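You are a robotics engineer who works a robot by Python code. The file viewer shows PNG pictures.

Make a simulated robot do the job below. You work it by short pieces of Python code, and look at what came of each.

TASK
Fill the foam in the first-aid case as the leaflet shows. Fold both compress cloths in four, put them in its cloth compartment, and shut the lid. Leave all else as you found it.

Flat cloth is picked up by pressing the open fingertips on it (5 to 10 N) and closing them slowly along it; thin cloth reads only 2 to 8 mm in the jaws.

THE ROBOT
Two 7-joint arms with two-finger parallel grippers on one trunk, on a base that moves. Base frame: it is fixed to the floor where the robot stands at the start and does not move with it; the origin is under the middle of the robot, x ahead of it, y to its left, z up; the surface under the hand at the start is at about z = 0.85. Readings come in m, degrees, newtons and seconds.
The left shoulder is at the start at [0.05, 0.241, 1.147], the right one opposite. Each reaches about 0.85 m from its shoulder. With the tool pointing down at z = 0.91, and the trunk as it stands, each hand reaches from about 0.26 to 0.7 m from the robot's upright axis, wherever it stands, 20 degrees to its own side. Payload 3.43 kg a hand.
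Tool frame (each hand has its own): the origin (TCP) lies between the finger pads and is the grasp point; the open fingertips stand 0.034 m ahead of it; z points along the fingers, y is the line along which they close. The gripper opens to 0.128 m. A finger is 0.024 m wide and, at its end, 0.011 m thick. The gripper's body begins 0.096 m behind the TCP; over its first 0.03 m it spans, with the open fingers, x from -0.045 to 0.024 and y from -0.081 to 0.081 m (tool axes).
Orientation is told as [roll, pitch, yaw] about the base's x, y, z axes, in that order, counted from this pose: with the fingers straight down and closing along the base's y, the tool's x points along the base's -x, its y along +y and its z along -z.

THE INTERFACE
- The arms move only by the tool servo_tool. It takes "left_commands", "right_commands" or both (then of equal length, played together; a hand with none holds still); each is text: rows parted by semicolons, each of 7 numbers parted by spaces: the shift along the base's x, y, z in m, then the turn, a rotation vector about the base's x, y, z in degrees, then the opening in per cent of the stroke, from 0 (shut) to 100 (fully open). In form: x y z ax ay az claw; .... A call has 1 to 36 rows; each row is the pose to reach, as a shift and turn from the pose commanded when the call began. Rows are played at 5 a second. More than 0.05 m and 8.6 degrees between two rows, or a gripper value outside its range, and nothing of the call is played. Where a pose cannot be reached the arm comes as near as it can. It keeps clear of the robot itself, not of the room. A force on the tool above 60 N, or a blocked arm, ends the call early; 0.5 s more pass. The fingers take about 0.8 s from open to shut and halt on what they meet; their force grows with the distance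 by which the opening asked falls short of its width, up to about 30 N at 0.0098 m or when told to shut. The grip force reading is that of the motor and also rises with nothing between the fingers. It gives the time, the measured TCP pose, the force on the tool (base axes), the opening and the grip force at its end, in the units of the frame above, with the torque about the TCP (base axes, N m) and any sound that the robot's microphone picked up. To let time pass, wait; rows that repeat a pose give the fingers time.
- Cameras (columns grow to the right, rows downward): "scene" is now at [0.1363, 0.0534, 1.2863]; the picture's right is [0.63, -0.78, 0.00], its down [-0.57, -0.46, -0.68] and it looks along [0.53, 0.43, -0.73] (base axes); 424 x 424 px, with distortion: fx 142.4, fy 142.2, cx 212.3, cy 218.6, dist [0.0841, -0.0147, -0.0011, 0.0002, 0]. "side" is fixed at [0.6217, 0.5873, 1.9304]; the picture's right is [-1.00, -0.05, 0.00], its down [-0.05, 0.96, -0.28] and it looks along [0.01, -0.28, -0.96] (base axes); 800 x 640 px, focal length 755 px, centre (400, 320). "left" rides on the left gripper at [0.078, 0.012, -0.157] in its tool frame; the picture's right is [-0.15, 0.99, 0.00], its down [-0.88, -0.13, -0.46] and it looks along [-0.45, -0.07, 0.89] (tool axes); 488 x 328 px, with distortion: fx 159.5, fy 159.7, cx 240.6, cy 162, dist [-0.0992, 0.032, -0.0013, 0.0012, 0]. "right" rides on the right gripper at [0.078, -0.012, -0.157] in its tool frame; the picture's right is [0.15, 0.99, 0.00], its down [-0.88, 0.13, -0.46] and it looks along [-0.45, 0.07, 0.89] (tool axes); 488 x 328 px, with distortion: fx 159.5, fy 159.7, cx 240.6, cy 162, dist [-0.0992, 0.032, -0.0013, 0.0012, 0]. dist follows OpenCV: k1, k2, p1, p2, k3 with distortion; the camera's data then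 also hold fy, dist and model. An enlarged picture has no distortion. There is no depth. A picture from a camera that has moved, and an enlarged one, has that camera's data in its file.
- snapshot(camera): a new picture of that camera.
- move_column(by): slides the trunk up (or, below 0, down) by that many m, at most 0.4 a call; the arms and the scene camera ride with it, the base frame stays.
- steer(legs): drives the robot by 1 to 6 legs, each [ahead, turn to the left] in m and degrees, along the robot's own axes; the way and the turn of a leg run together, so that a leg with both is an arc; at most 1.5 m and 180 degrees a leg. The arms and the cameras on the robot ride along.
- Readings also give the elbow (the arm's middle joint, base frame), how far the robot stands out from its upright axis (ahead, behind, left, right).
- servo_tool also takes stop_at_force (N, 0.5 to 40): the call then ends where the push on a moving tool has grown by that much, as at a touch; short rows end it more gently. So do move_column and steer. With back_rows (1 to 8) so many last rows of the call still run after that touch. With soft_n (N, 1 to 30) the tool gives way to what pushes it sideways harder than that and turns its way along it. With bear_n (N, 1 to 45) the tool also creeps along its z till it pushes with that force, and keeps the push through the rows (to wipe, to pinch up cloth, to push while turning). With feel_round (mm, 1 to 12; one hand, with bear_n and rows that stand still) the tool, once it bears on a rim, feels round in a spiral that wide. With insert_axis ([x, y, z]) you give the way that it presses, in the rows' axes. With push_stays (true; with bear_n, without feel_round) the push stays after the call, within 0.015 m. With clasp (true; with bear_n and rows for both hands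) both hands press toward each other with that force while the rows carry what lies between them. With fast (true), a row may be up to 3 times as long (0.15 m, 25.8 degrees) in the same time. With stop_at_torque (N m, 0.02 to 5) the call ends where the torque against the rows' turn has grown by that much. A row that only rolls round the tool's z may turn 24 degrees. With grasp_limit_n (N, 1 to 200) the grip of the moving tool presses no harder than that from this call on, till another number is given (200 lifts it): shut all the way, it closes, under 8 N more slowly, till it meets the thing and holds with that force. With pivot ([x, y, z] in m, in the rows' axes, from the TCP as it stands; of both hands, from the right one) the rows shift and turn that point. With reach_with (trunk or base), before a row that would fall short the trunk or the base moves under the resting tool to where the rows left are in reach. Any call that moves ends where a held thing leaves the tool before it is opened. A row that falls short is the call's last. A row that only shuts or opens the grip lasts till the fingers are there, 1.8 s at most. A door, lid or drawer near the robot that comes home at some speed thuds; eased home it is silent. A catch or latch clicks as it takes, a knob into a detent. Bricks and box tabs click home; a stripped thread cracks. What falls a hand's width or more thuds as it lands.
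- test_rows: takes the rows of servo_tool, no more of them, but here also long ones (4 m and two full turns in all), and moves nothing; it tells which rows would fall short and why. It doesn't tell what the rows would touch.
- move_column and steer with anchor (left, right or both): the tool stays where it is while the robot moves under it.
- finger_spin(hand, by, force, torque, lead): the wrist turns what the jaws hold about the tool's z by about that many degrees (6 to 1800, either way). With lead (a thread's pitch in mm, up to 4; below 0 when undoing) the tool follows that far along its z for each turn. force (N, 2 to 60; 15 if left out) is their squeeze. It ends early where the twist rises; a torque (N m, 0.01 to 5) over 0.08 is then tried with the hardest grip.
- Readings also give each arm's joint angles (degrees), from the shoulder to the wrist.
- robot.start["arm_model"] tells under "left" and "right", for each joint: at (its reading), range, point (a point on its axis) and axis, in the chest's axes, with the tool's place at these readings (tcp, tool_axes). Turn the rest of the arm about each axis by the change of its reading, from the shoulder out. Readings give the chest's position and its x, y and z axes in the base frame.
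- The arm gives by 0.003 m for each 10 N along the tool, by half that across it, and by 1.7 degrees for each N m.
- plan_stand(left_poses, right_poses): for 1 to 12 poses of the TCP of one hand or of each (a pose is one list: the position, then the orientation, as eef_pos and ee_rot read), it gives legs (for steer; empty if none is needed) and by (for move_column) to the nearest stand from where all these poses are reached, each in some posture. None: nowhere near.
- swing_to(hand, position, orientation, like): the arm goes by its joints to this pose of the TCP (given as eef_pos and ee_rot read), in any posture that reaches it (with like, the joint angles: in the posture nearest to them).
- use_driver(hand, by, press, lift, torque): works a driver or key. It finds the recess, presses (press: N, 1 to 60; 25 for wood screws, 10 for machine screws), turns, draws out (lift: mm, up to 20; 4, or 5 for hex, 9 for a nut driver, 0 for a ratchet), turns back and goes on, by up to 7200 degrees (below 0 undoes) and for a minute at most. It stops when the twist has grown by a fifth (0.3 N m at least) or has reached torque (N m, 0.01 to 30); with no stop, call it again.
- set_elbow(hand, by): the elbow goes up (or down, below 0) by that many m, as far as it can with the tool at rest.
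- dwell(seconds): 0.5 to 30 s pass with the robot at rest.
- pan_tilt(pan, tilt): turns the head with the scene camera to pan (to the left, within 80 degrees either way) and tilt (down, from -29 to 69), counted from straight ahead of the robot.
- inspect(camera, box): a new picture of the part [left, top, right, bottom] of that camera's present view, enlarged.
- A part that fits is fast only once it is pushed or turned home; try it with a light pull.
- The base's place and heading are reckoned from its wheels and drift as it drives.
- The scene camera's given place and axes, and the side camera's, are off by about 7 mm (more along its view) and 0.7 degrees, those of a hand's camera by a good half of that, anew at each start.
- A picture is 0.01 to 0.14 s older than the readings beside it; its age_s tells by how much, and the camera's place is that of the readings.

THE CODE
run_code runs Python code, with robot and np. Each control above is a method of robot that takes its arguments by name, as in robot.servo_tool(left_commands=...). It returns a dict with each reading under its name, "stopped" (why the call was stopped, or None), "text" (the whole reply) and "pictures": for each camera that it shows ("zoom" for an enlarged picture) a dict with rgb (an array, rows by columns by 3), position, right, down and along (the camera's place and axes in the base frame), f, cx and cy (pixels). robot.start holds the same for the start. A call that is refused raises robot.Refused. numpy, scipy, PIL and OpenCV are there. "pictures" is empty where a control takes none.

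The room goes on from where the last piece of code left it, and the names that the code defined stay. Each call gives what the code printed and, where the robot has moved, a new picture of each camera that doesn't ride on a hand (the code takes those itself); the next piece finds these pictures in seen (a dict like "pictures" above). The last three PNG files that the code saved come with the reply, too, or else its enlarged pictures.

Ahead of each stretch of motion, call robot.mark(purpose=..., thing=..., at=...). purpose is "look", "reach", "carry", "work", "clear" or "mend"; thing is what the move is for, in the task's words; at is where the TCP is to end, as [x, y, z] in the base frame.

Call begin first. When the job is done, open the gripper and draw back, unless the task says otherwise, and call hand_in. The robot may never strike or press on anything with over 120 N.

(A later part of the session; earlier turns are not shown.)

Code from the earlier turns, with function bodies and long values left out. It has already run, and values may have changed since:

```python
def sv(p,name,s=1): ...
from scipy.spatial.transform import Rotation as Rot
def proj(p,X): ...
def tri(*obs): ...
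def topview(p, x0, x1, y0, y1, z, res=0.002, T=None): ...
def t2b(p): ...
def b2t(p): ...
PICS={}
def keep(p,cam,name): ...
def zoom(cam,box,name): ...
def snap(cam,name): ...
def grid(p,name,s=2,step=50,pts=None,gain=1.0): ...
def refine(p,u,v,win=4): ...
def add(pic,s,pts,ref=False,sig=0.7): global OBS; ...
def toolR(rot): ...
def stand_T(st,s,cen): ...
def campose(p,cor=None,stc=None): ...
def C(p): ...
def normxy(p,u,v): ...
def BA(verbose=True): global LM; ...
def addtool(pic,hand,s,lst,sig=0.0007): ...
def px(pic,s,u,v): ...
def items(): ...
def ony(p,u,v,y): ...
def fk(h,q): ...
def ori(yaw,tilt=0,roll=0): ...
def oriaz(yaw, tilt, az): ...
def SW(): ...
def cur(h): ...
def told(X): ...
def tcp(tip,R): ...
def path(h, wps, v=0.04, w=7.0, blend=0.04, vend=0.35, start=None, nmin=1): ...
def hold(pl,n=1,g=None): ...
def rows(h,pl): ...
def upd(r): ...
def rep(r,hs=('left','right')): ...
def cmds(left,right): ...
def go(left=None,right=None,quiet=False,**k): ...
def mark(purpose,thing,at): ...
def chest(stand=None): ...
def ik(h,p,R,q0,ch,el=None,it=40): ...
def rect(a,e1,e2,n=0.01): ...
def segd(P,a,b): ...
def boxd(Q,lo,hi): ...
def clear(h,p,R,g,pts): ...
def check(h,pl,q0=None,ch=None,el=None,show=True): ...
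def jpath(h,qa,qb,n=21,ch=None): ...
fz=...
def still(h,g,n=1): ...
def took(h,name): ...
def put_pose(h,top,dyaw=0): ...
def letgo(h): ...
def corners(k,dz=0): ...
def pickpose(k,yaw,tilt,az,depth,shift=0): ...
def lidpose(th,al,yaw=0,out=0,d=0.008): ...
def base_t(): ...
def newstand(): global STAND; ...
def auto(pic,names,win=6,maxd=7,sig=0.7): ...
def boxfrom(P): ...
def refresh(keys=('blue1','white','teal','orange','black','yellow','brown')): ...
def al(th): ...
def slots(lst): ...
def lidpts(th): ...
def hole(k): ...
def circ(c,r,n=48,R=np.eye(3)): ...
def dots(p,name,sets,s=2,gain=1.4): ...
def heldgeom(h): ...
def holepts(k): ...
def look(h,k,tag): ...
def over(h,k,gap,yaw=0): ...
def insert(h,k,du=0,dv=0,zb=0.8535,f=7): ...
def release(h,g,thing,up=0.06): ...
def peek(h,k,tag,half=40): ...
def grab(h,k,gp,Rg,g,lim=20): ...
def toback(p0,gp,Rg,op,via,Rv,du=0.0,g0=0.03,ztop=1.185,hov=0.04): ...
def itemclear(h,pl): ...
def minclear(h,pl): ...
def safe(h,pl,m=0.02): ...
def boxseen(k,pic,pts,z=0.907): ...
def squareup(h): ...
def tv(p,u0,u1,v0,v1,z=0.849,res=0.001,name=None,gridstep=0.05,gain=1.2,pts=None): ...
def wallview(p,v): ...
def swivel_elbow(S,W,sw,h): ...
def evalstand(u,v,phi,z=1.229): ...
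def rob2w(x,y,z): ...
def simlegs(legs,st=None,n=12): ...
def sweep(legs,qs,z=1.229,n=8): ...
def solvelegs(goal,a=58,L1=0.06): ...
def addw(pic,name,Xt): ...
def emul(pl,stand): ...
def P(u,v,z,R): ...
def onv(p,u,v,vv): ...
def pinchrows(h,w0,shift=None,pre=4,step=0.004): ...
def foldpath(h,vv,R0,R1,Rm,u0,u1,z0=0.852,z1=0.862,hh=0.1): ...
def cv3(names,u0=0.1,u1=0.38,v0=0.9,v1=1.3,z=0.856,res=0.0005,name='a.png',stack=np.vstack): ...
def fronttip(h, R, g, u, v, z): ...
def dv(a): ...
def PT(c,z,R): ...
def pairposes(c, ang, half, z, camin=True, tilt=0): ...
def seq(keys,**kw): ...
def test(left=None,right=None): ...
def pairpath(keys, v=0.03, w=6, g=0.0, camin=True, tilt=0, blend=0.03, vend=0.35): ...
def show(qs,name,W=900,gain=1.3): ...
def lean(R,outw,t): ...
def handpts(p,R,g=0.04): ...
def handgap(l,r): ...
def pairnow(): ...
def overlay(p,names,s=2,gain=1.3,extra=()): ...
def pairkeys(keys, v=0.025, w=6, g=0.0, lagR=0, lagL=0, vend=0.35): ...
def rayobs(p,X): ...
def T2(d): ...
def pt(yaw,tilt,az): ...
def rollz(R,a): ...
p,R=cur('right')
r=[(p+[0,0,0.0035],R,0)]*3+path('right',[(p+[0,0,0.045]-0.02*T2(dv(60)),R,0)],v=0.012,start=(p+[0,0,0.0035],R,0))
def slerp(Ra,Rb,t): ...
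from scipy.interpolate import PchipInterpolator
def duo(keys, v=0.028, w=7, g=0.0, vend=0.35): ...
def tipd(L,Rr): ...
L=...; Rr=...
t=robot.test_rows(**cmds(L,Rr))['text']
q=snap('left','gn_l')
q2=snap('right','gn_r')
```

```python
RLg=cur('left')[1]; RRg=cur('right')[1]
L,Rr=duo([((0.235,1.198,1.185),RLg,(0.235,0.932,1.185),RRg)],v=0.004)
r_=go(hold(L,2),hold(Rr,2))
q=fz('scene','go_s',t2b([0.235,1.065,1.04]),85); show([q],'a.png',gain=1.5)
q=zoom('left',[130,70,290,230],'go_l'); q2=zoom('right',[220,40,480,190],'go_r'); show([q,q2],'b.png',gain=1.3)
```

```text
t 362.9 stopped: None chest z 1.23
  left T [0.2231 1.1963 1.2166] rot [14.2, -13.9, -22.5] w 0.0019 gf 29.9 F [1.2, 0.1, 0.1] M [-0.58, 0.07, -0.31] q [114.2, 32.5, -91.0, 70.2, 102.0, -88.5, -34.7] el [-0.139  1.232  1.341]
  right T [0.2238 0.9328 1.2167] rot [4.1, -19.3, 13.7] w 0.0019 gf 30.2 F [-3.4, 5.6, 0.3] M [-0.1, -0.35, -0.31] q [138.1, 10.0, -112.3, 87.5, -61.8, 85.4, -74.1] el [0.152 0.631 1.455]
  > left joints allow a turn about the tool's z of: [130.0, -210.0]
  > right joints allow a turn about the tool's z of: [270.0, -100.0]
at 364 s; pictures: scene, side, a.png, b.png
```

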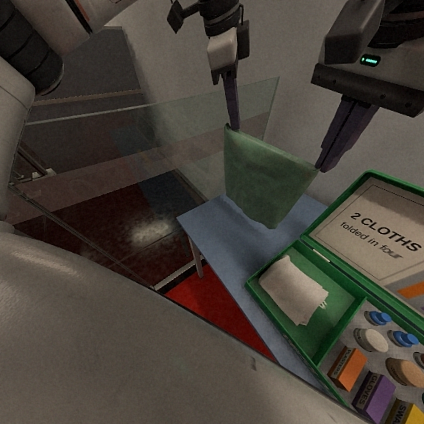

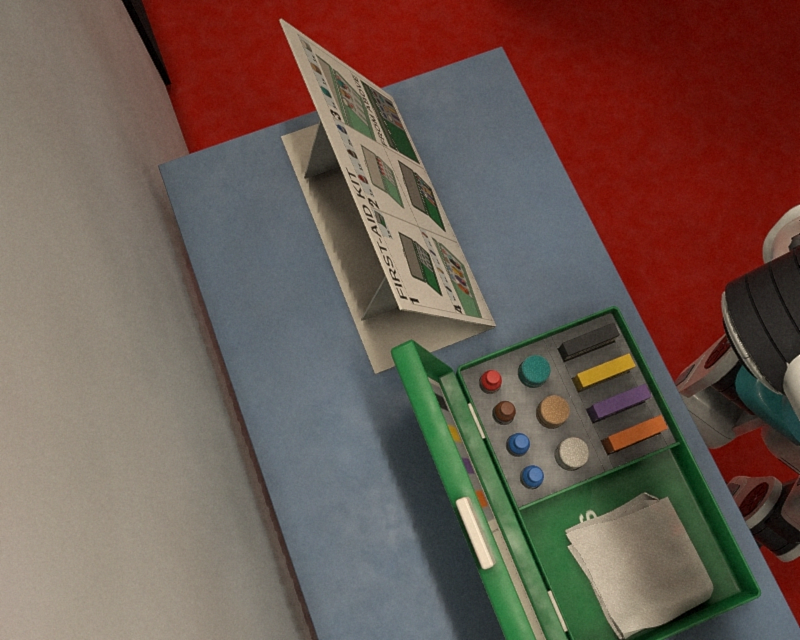

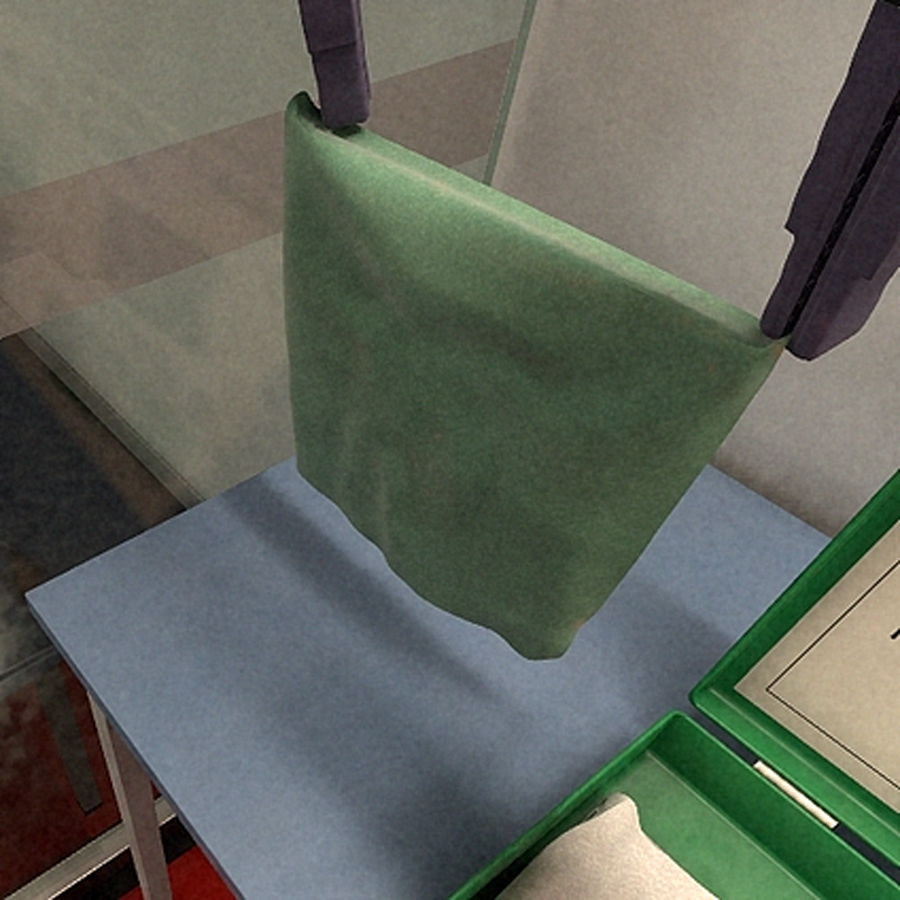

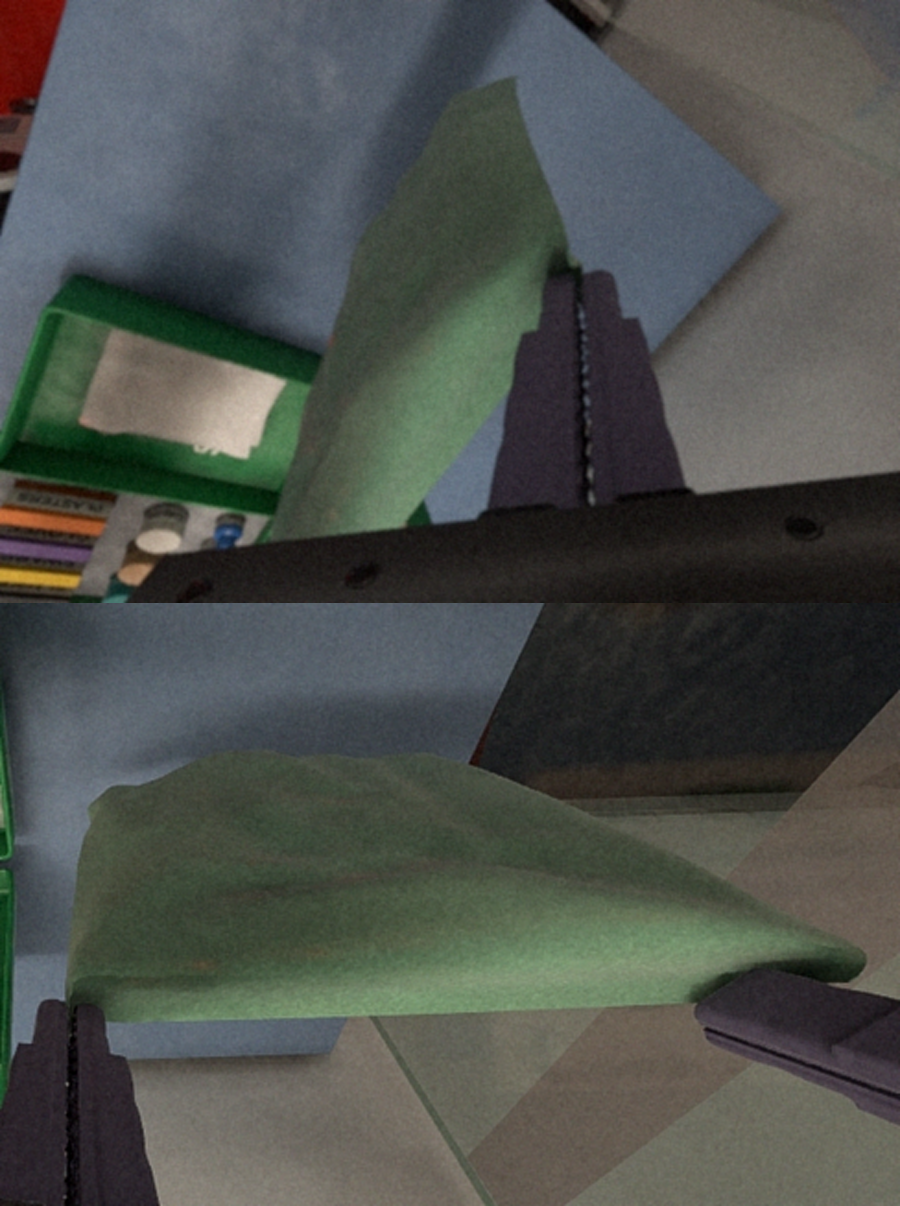

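```python
sS=900/PICS['go_s']['rgb'].shape[1]; sL=900/PICS['go_l']['rgb'].shape[1]; sR=900/PICS['go_r']['rgb'].shape[1]
hL_=int(900*PICS['go_l']['rgb'].shape[0]/PICS['go_l']['rgb'].shape[1]); print(hL_)
X,e=tri(px('go_s',sS,298,472),px('go_l',sL,516,77)); print('B',b2t(X).round(3),e)
X,e=tri(px('go_s',sS,560,659),px('go_r',sR,105,788-hL_)); print('C near',b2t(X).round(3),e)
X,e=tri(px('go_s',sS,582,628),px('go_r',sR,89,808-hL_)); print('C tip',b2t(X).round(3),e)
X,e=tri(px('go_s',sS,450,608),px('go_r',sR,240,750-hL_)); print('mid',b2t(X).round(3),e)
X,e=tri(px('go_s',sS,297,93),px('go_r',sR,866,960-hL_)); print('ear',b2t(X).round(3),e)
q=zoom('right',[225,55,290,100],'gp_r'); q2=fz('scene','gp_s',t2b([0.23,0.95,0.91]),22); show([q,q2],'a.png',W=700,gain=1.6)
```

```text
603
B [0.253 1.224 0.889] [0.0058, 0.0058]
C near [0.233 0.957 0.936] [0.0067, 0.0067]
C tip [0.228 0.949 0.98 ] [0.0017, 0.0017]
mid [0.215 1.042 0.926] [0.0157, 0.0157]
ear [0.206 1.207 1.195] [0.0006, 0.0006]
at 364 s; pictures: a.png
```

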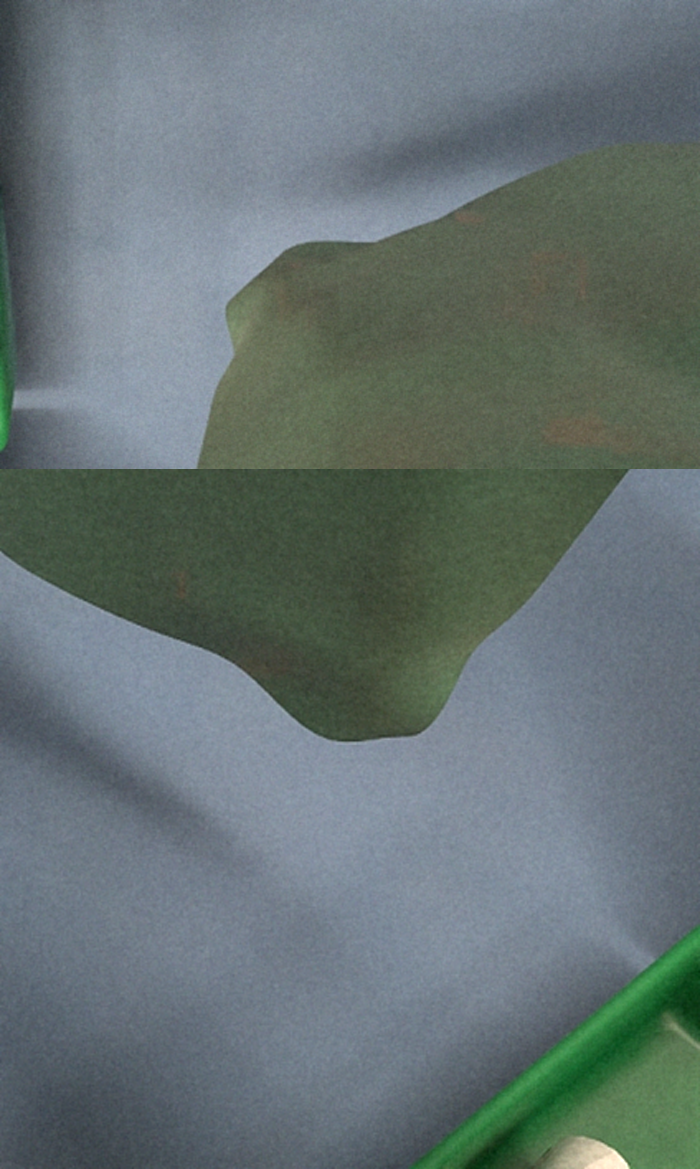

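```python
vL,vR=1.1955,0.9335
def K(u,z,t,yl=-45,yr=-10): return ((u,vL,z),pt(yl,t,0),(u,vR,z),pt(yr,t,0))
L,Rr=duo([K(0.262,1.165,20),K(0.255,1.142,19),K(0.21,1.127,14),K(0.12,1.055,-1),K(0.048,0.988,-12)],v=0.022,w=6)
check('left',L); check('right',Rr); print(tipd(L,Rr)); t=robot.test_rows(**cmds(L,Rr))['text']; print(t[:300])
if 'every row' in t and minclear('left',L)>0.012 and minclear('right',Rr)>0.025:
    mark('work','green compress cloth (fold)',L[-1][0])
    r_=go(L,Rr)
    q=fz('scene','gq_s',t2b([0.12,1.065,0.92]),80); show([q],'a.png',gain=1.5)
    q=snap('left','gq_l'); q2=snap('right','gq_r'); show([q,q2],'b.png',gain=1.3)
```

```text
left 17 rows ikerr 0.0000 {'leaflet': (0.719, 'body', 3), 'wall': (0.329, 'body', 2), 'lid': (0.293, 'body', 3), 'glass': (0.031, 'upper', 16)} q [ 103.   45. -104.   94.  102.  -96.  -26.] elbow [-0.185  1.272  1.276] 
     qmin [ 103.   28. -104.   65.  100.  -96.  -36.] qmax [113.  45. -91.  94. 103. -85. -26.]
right 17 rows ikerr 0.0000 {'leaflet': (0.319, 'upper', 16), 'wall': (0.344, 'fing', 1), 'lid': (0.091, 'fing', 2), 'glass': (0.341, 'body', 6)} q [ 117.    8. -113.  104.  -55.   63.  -60.] elbow [0.207 0.673 1.361] 
     qmin [ 117.    8. -115.   86.  -65.   63.  -76.] qmax [ 137.   11. -111.  104.  -55.   85.  -60.]
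[0.263, 0.262, 0.262, 0.262, 0.262, 0.262, 0.262, 0.262, 0.262, 0.262, 0.262, 0.262, 0.262, 0.262, 0.262, 0.262, 0.262]
every row is in reach
t 367.4 stopped: None chest z 1.2293
  left T [0.0549 1.196  1.0213] rot [-8.1, 8.2, -21.1] w 0.0019 gf 30.4 F [2.3, -0.5, 1.0] M [-0.48, 0.17, 0.12] q [102.7, 45.8, -103.5, 94.9, 102.0, -96.0, -26.2] el [-0.188  1.273  1.275]
  right T [0.0555 0.9328 1.0218] rot [-1.9, 11.5, 14.1] w 0.0019 gf 30.0 F [-0.9, 5.2, 0.7] M [-0.08, 0.18, 0.05] q [117.2, 8.0, -113.0, 104.8, -54.8, 62.1, -59.7] el [0.206 0.672 1.364]
  > left joints allow a turn about the tool's z of: [140.0, -200.0]
  > right joints allow a turn about the tool's z of: [190.0, -120.0]
at 368 s; pictures: scene, side, a.png, b.png
```

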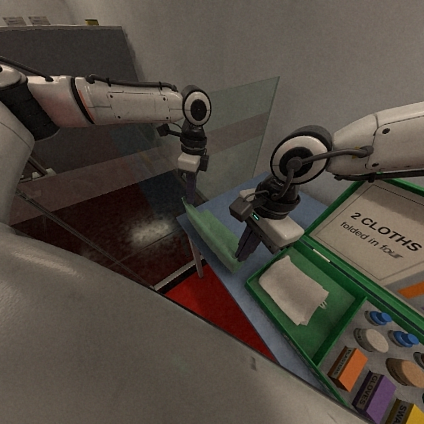

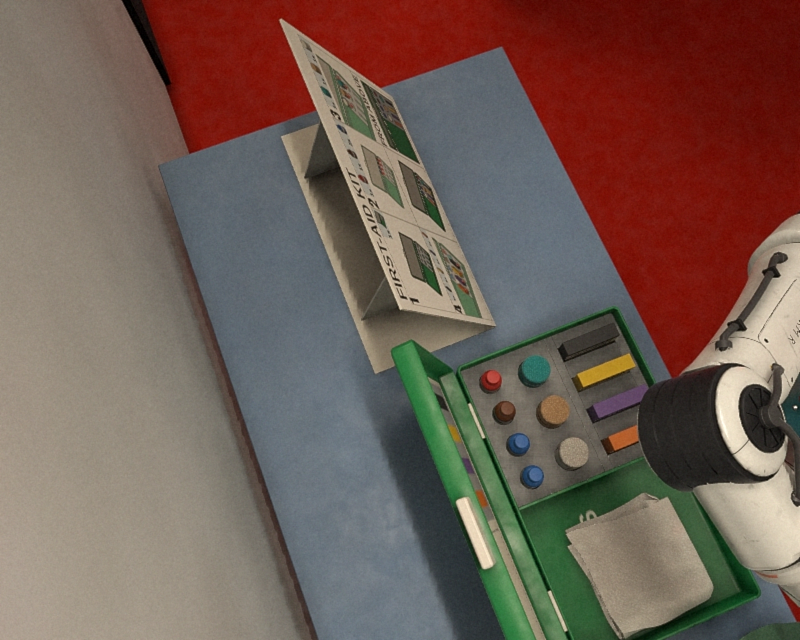

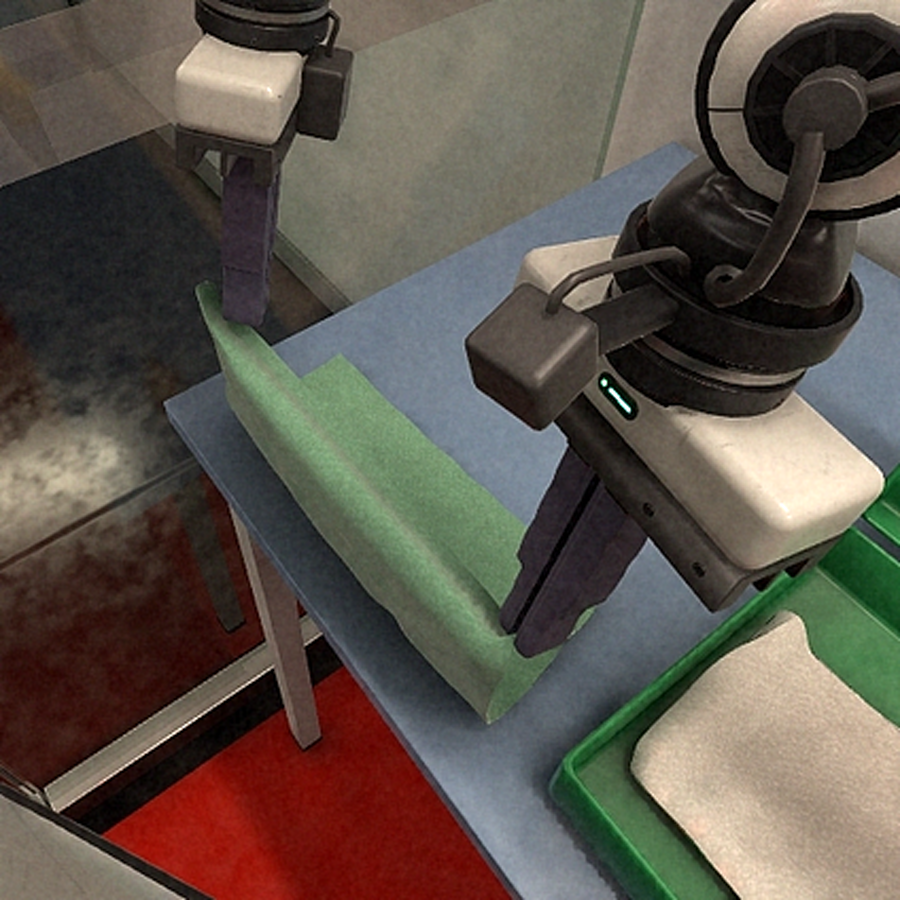

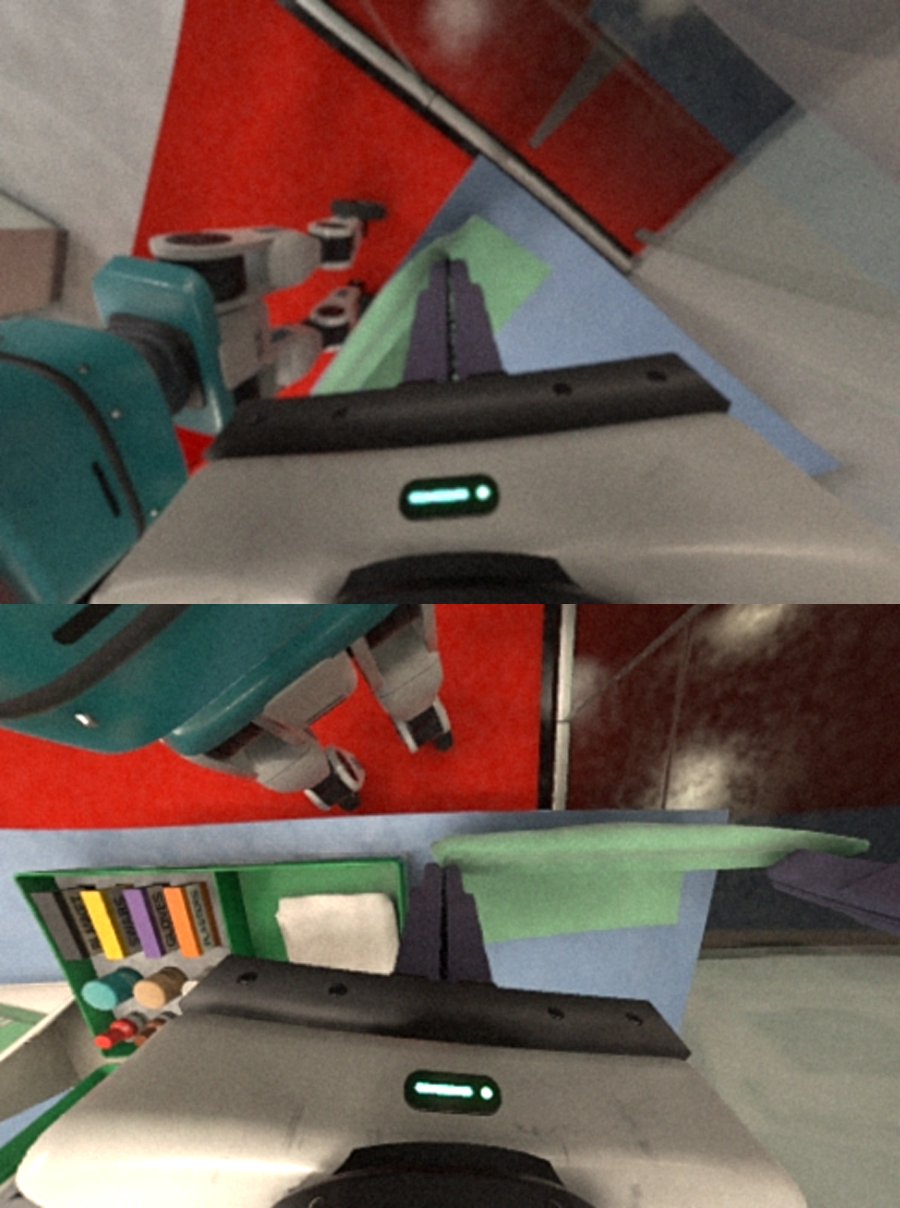

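```python
qr=zoom('right',[200,100,420,230],'gr_r'); ql=zoom('left',[200,90,340,210],'gr_l'); qs=fz('scene','gr_s',t2b([0.15,0.97,0.86]),30)
sv(np.vstack([tv(x,0.02,0.26,0.88,1.28,z=0.852,res=0.0005,gridstep=0.02,gain=1.3) for x in(qr,ql,PICS['gq_s'])]),'a.png'); show([qs],'b.png',gain=1.5)
```

```text
at 368 s; pictures: a.png, b.png
```

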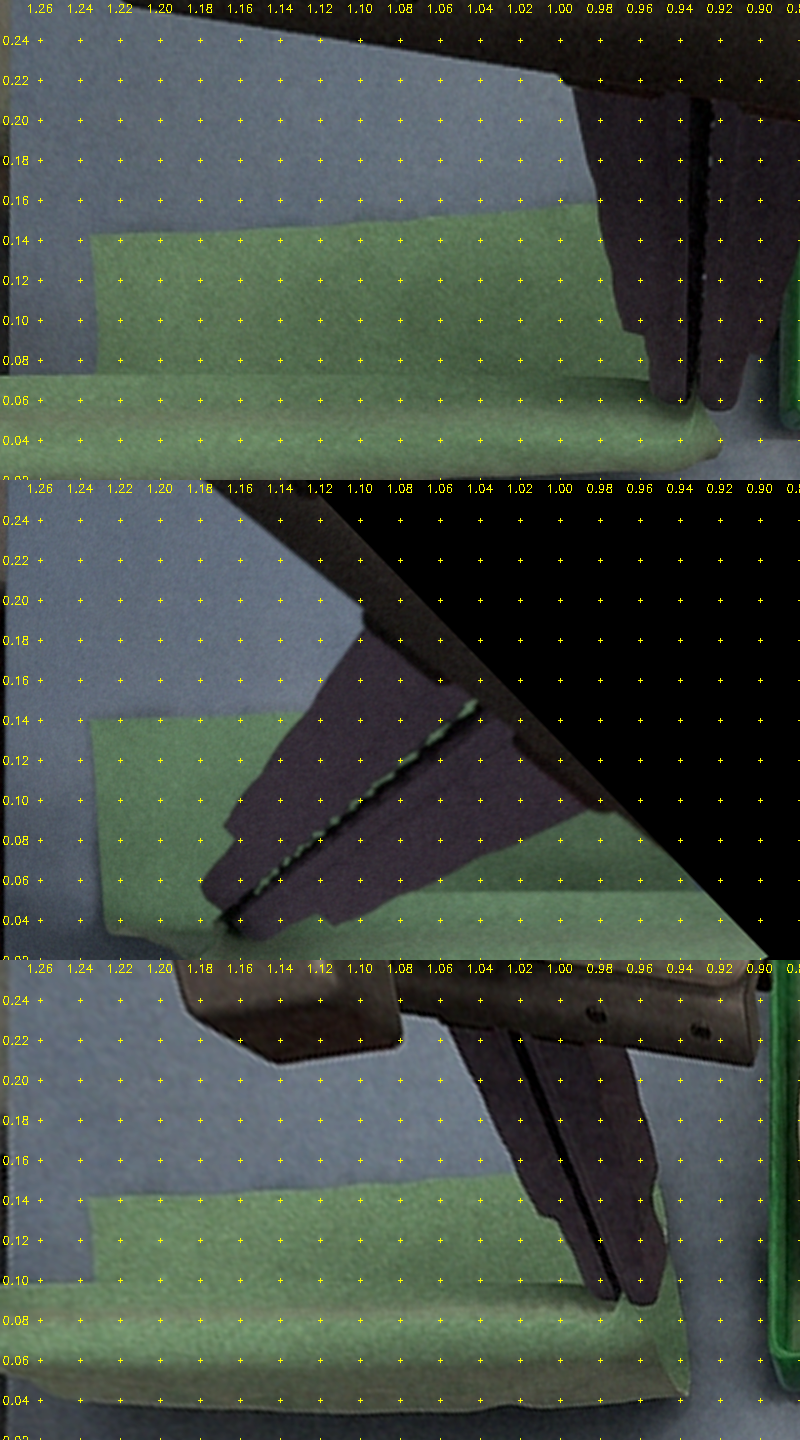

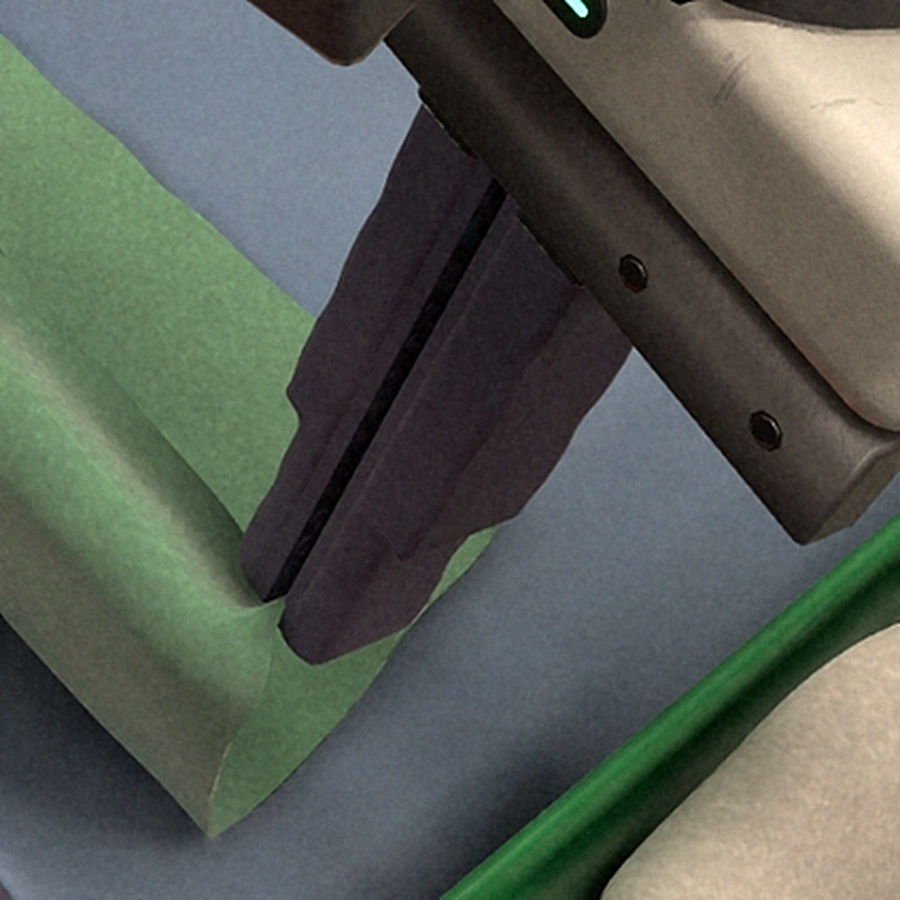

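```python
q1=fz('left','gs_l',t2b([0.11,1.225,0.853]),27); q2=fz('scene','gs_s',t2b([0.13,1.21,0.853]),20); show([q1],'a.png',gain=1.5); show([q2],'b.png',gain=1.5)
q3=fz('right','gs_r',t2b([0.14,1.19,0.853]),27); show([q3],'c.png',gain=1.5)
```

```text
at 368 s; pictures: a.png, b.png, c.png
```

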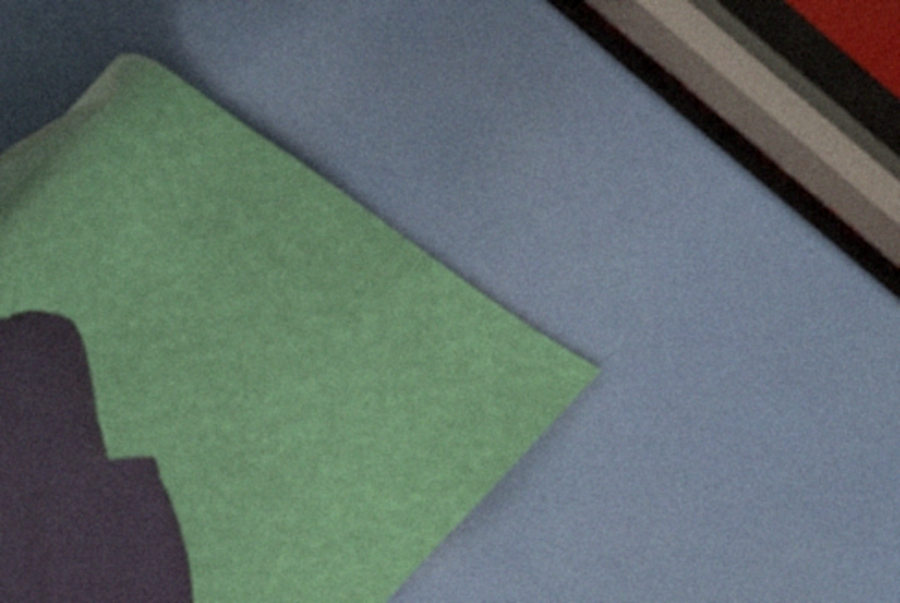

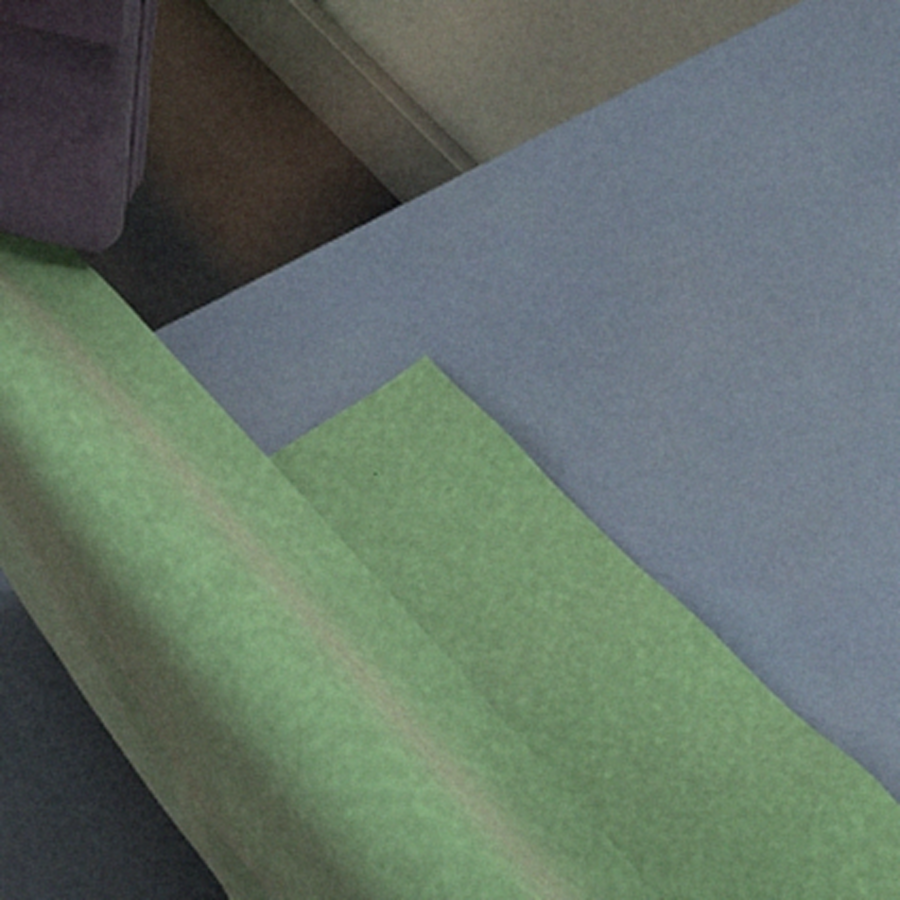

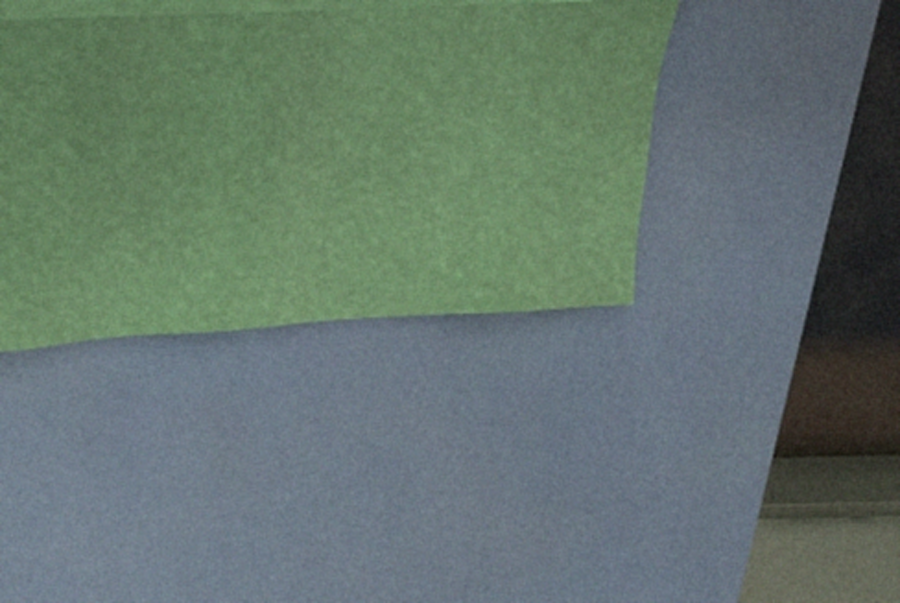

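```python
def K2(uL,uR,dv_,z,t): return ((uL,1.1955+dv_,z),pt(-45,t,0),(uR,0.934+dv_,z),pt(-10,t,0))
L,Rr=duo([K2(0.032,0.04,0.004,0.962,-17),K2(0.055,0.067,0.008,0.92,-15),K2(0.10,0.116,0.011,0.877,-10),K2(0.116,0.133,0.011,0.864,-8)],v=0.016,w=5)
check('left',L); check('right',Rr); print(tipd(L,Rr)); t=robot.test_rows(**cmds(L,Rr))['text']; print(t[:300])
if 'every row' in t and minclear('left',L)>0.012 and minclear('right',Rr)>0.025:
    mark('work','green compress cloth (fold)',L[-1][0])
    r_=go(L,Rr)
    q=fz('scene','gt_s',t2b([0.08,1.08,0.87]),70); show([q],'a.png',gain=1.5)
    q=snap('left','gt_l'); q2=snap('right','gt_r'); show([q,q2],'b.png',gain=1.3)
```

```text
left 13 rows ikerr 0.0000 {'leaflet': (0.712, 'body', 12), 'wall': (0.4, 'body', 12), 'lid': (0.306, 'body', 12), 'glass': (0.025, 'upper', 4)} q [  89.   35. -107.   77.   95.  -81.  -33.] elbow [-0.131  1.251  1.218] 
     qmin [  89.   35. -107.   77.   95.  -97.  -33.] qmax [ 102.   46. -104.   95.  102.  -81.  -26.]
right 13 rows ikerr 0.0000 {'leaflet': (0.29, 'upper', 12), 'wall': (0.343, 'upper', 12), 'lid': (0.127, 'wrist', 12), 'glass': (0.33, 'body', 12)} q [ 103.    5. -125.   91.  -65.   55.  -69.] elbow [0.222 0.695 1.29 ] 
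     qmin [ 103.    5. -125.   91.  -65.   55.  -69.] qmax [ 116.    8. -113.  104.  -54.   62.  -60.]
[0.263, 0.262, 0.262, 0.262, 0.262, 0.262, 0.262, 0.262, 0.262, 0.262, 0.262, 0.262, 0.262]
every row is in reach
t 370.5 stopped: None chest z 1.2307
  left T [0.1206 1.2072 0.8978] rot [-5.9, 5.9, -21.0] w 0.0019 gf 29.9 F [1.2, 0.5, 0.6] M [-0.46, 0.1, -0.01] q [88.5, 34.8, -106.3, 76.6, 94.6, -81.2, -32.9] el [-0.13   1.251  1.218]
  right T [0.1372 0.9451 0.8968] rot [-1.6, 8.1, 14.6] w 0.0019 gf 29.7 F [-2.0, 1.2, 1.9] M [0.28, -0.25, 0.03] q [102.6, 5.6, -124.4, 90.8, -65.9, 55.8, -69.5] el [0.224 0.695 1.287]
  > left joints allow a turn about the tool's z of: [140.0, -200.0]
  > right joints allow a turn about the tool's z of: [260.0, -100.0]
at 371 s; pictures: scene, side, a.png, b.png
```

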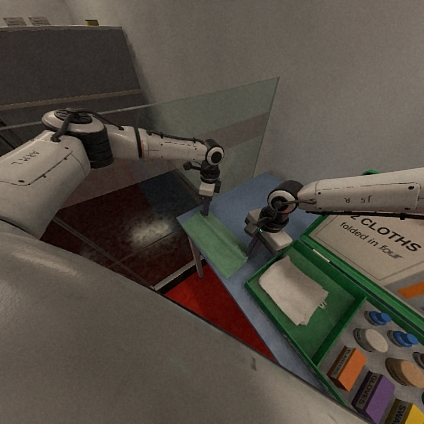

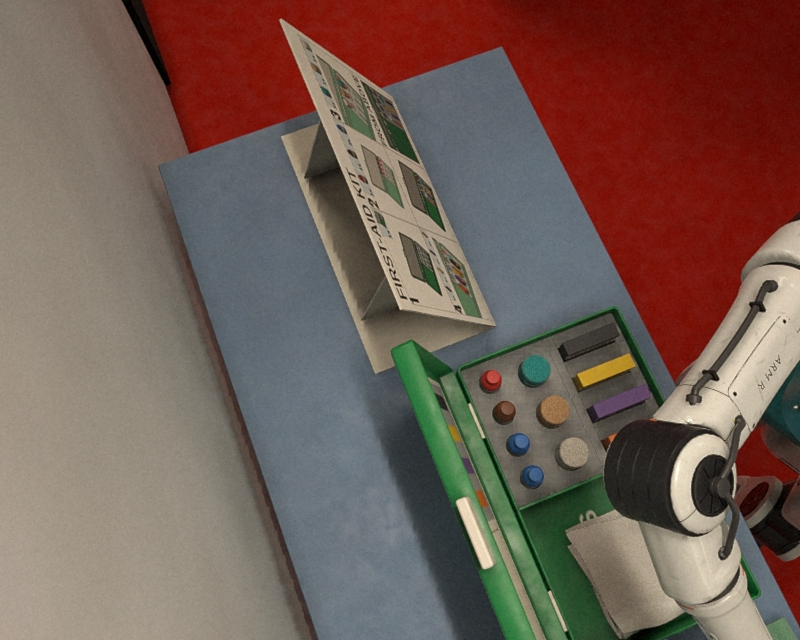

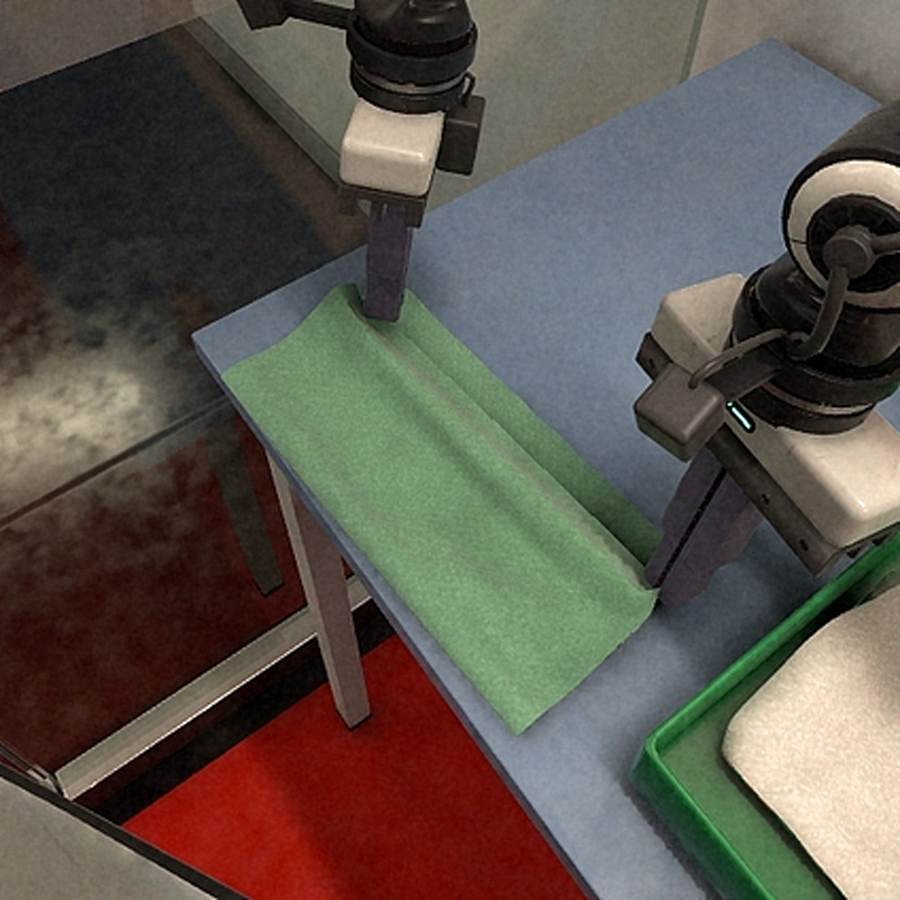

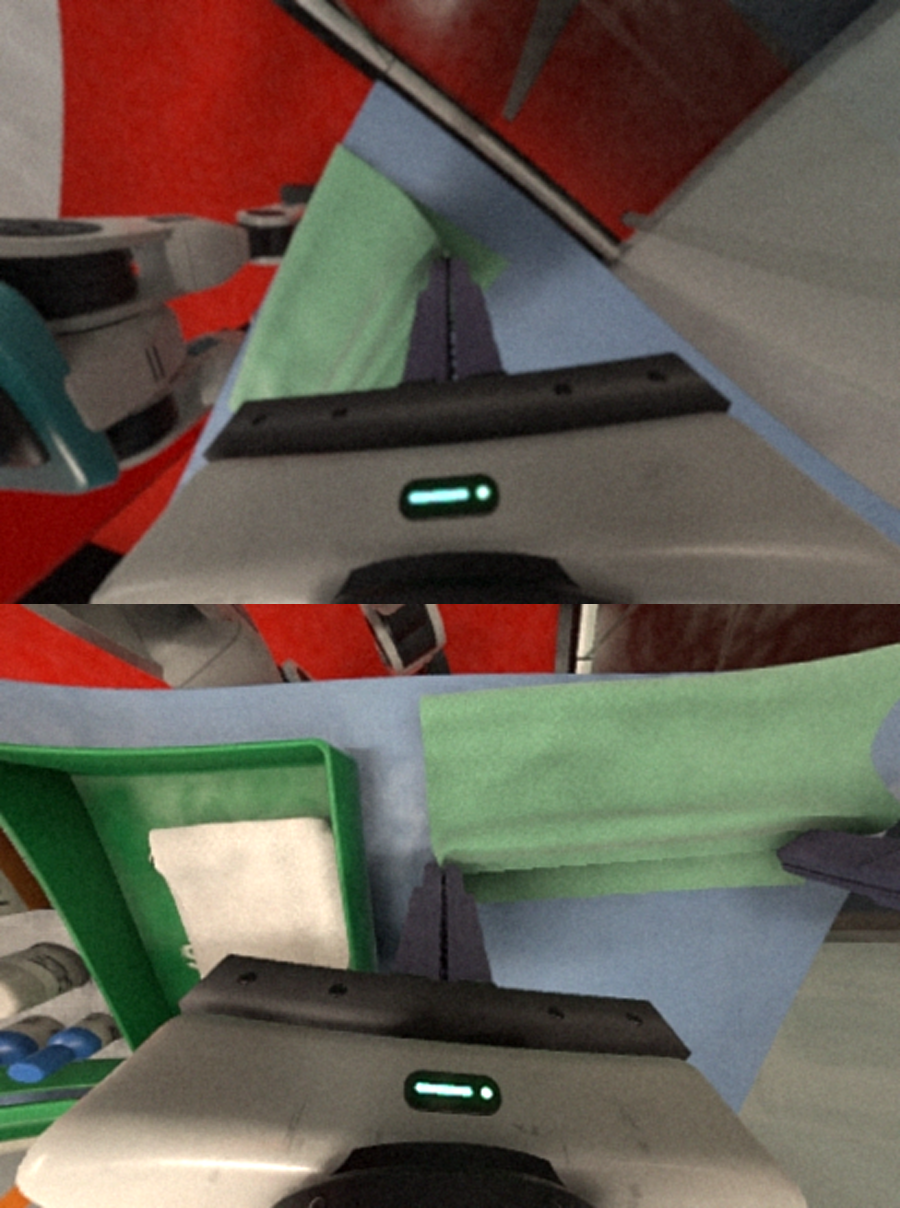

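```python
qr=zoom('right',[205,25,455,193],'gu_r'); ql=zoom('left',[160,60,300,190],'gu_l')
sv(np.vstack([tv(x,-0.03,0.2,0.88,1.28,z=0.855,res=0.0005,gridstep=0.02,gain=1.3) for x in(qr,ql,PICS['gt_s'])]),'a.png')
q1=fz('left','gv_l',t2b([0.115,1.21,0.86]),27); q2=fz('right','gv_r',t2b([0.13,0.96,0.86]),30); show([q1,q2],'b.png',gain=1.5)
```

```text
at 371 s; pictures: a.png, b.png
```

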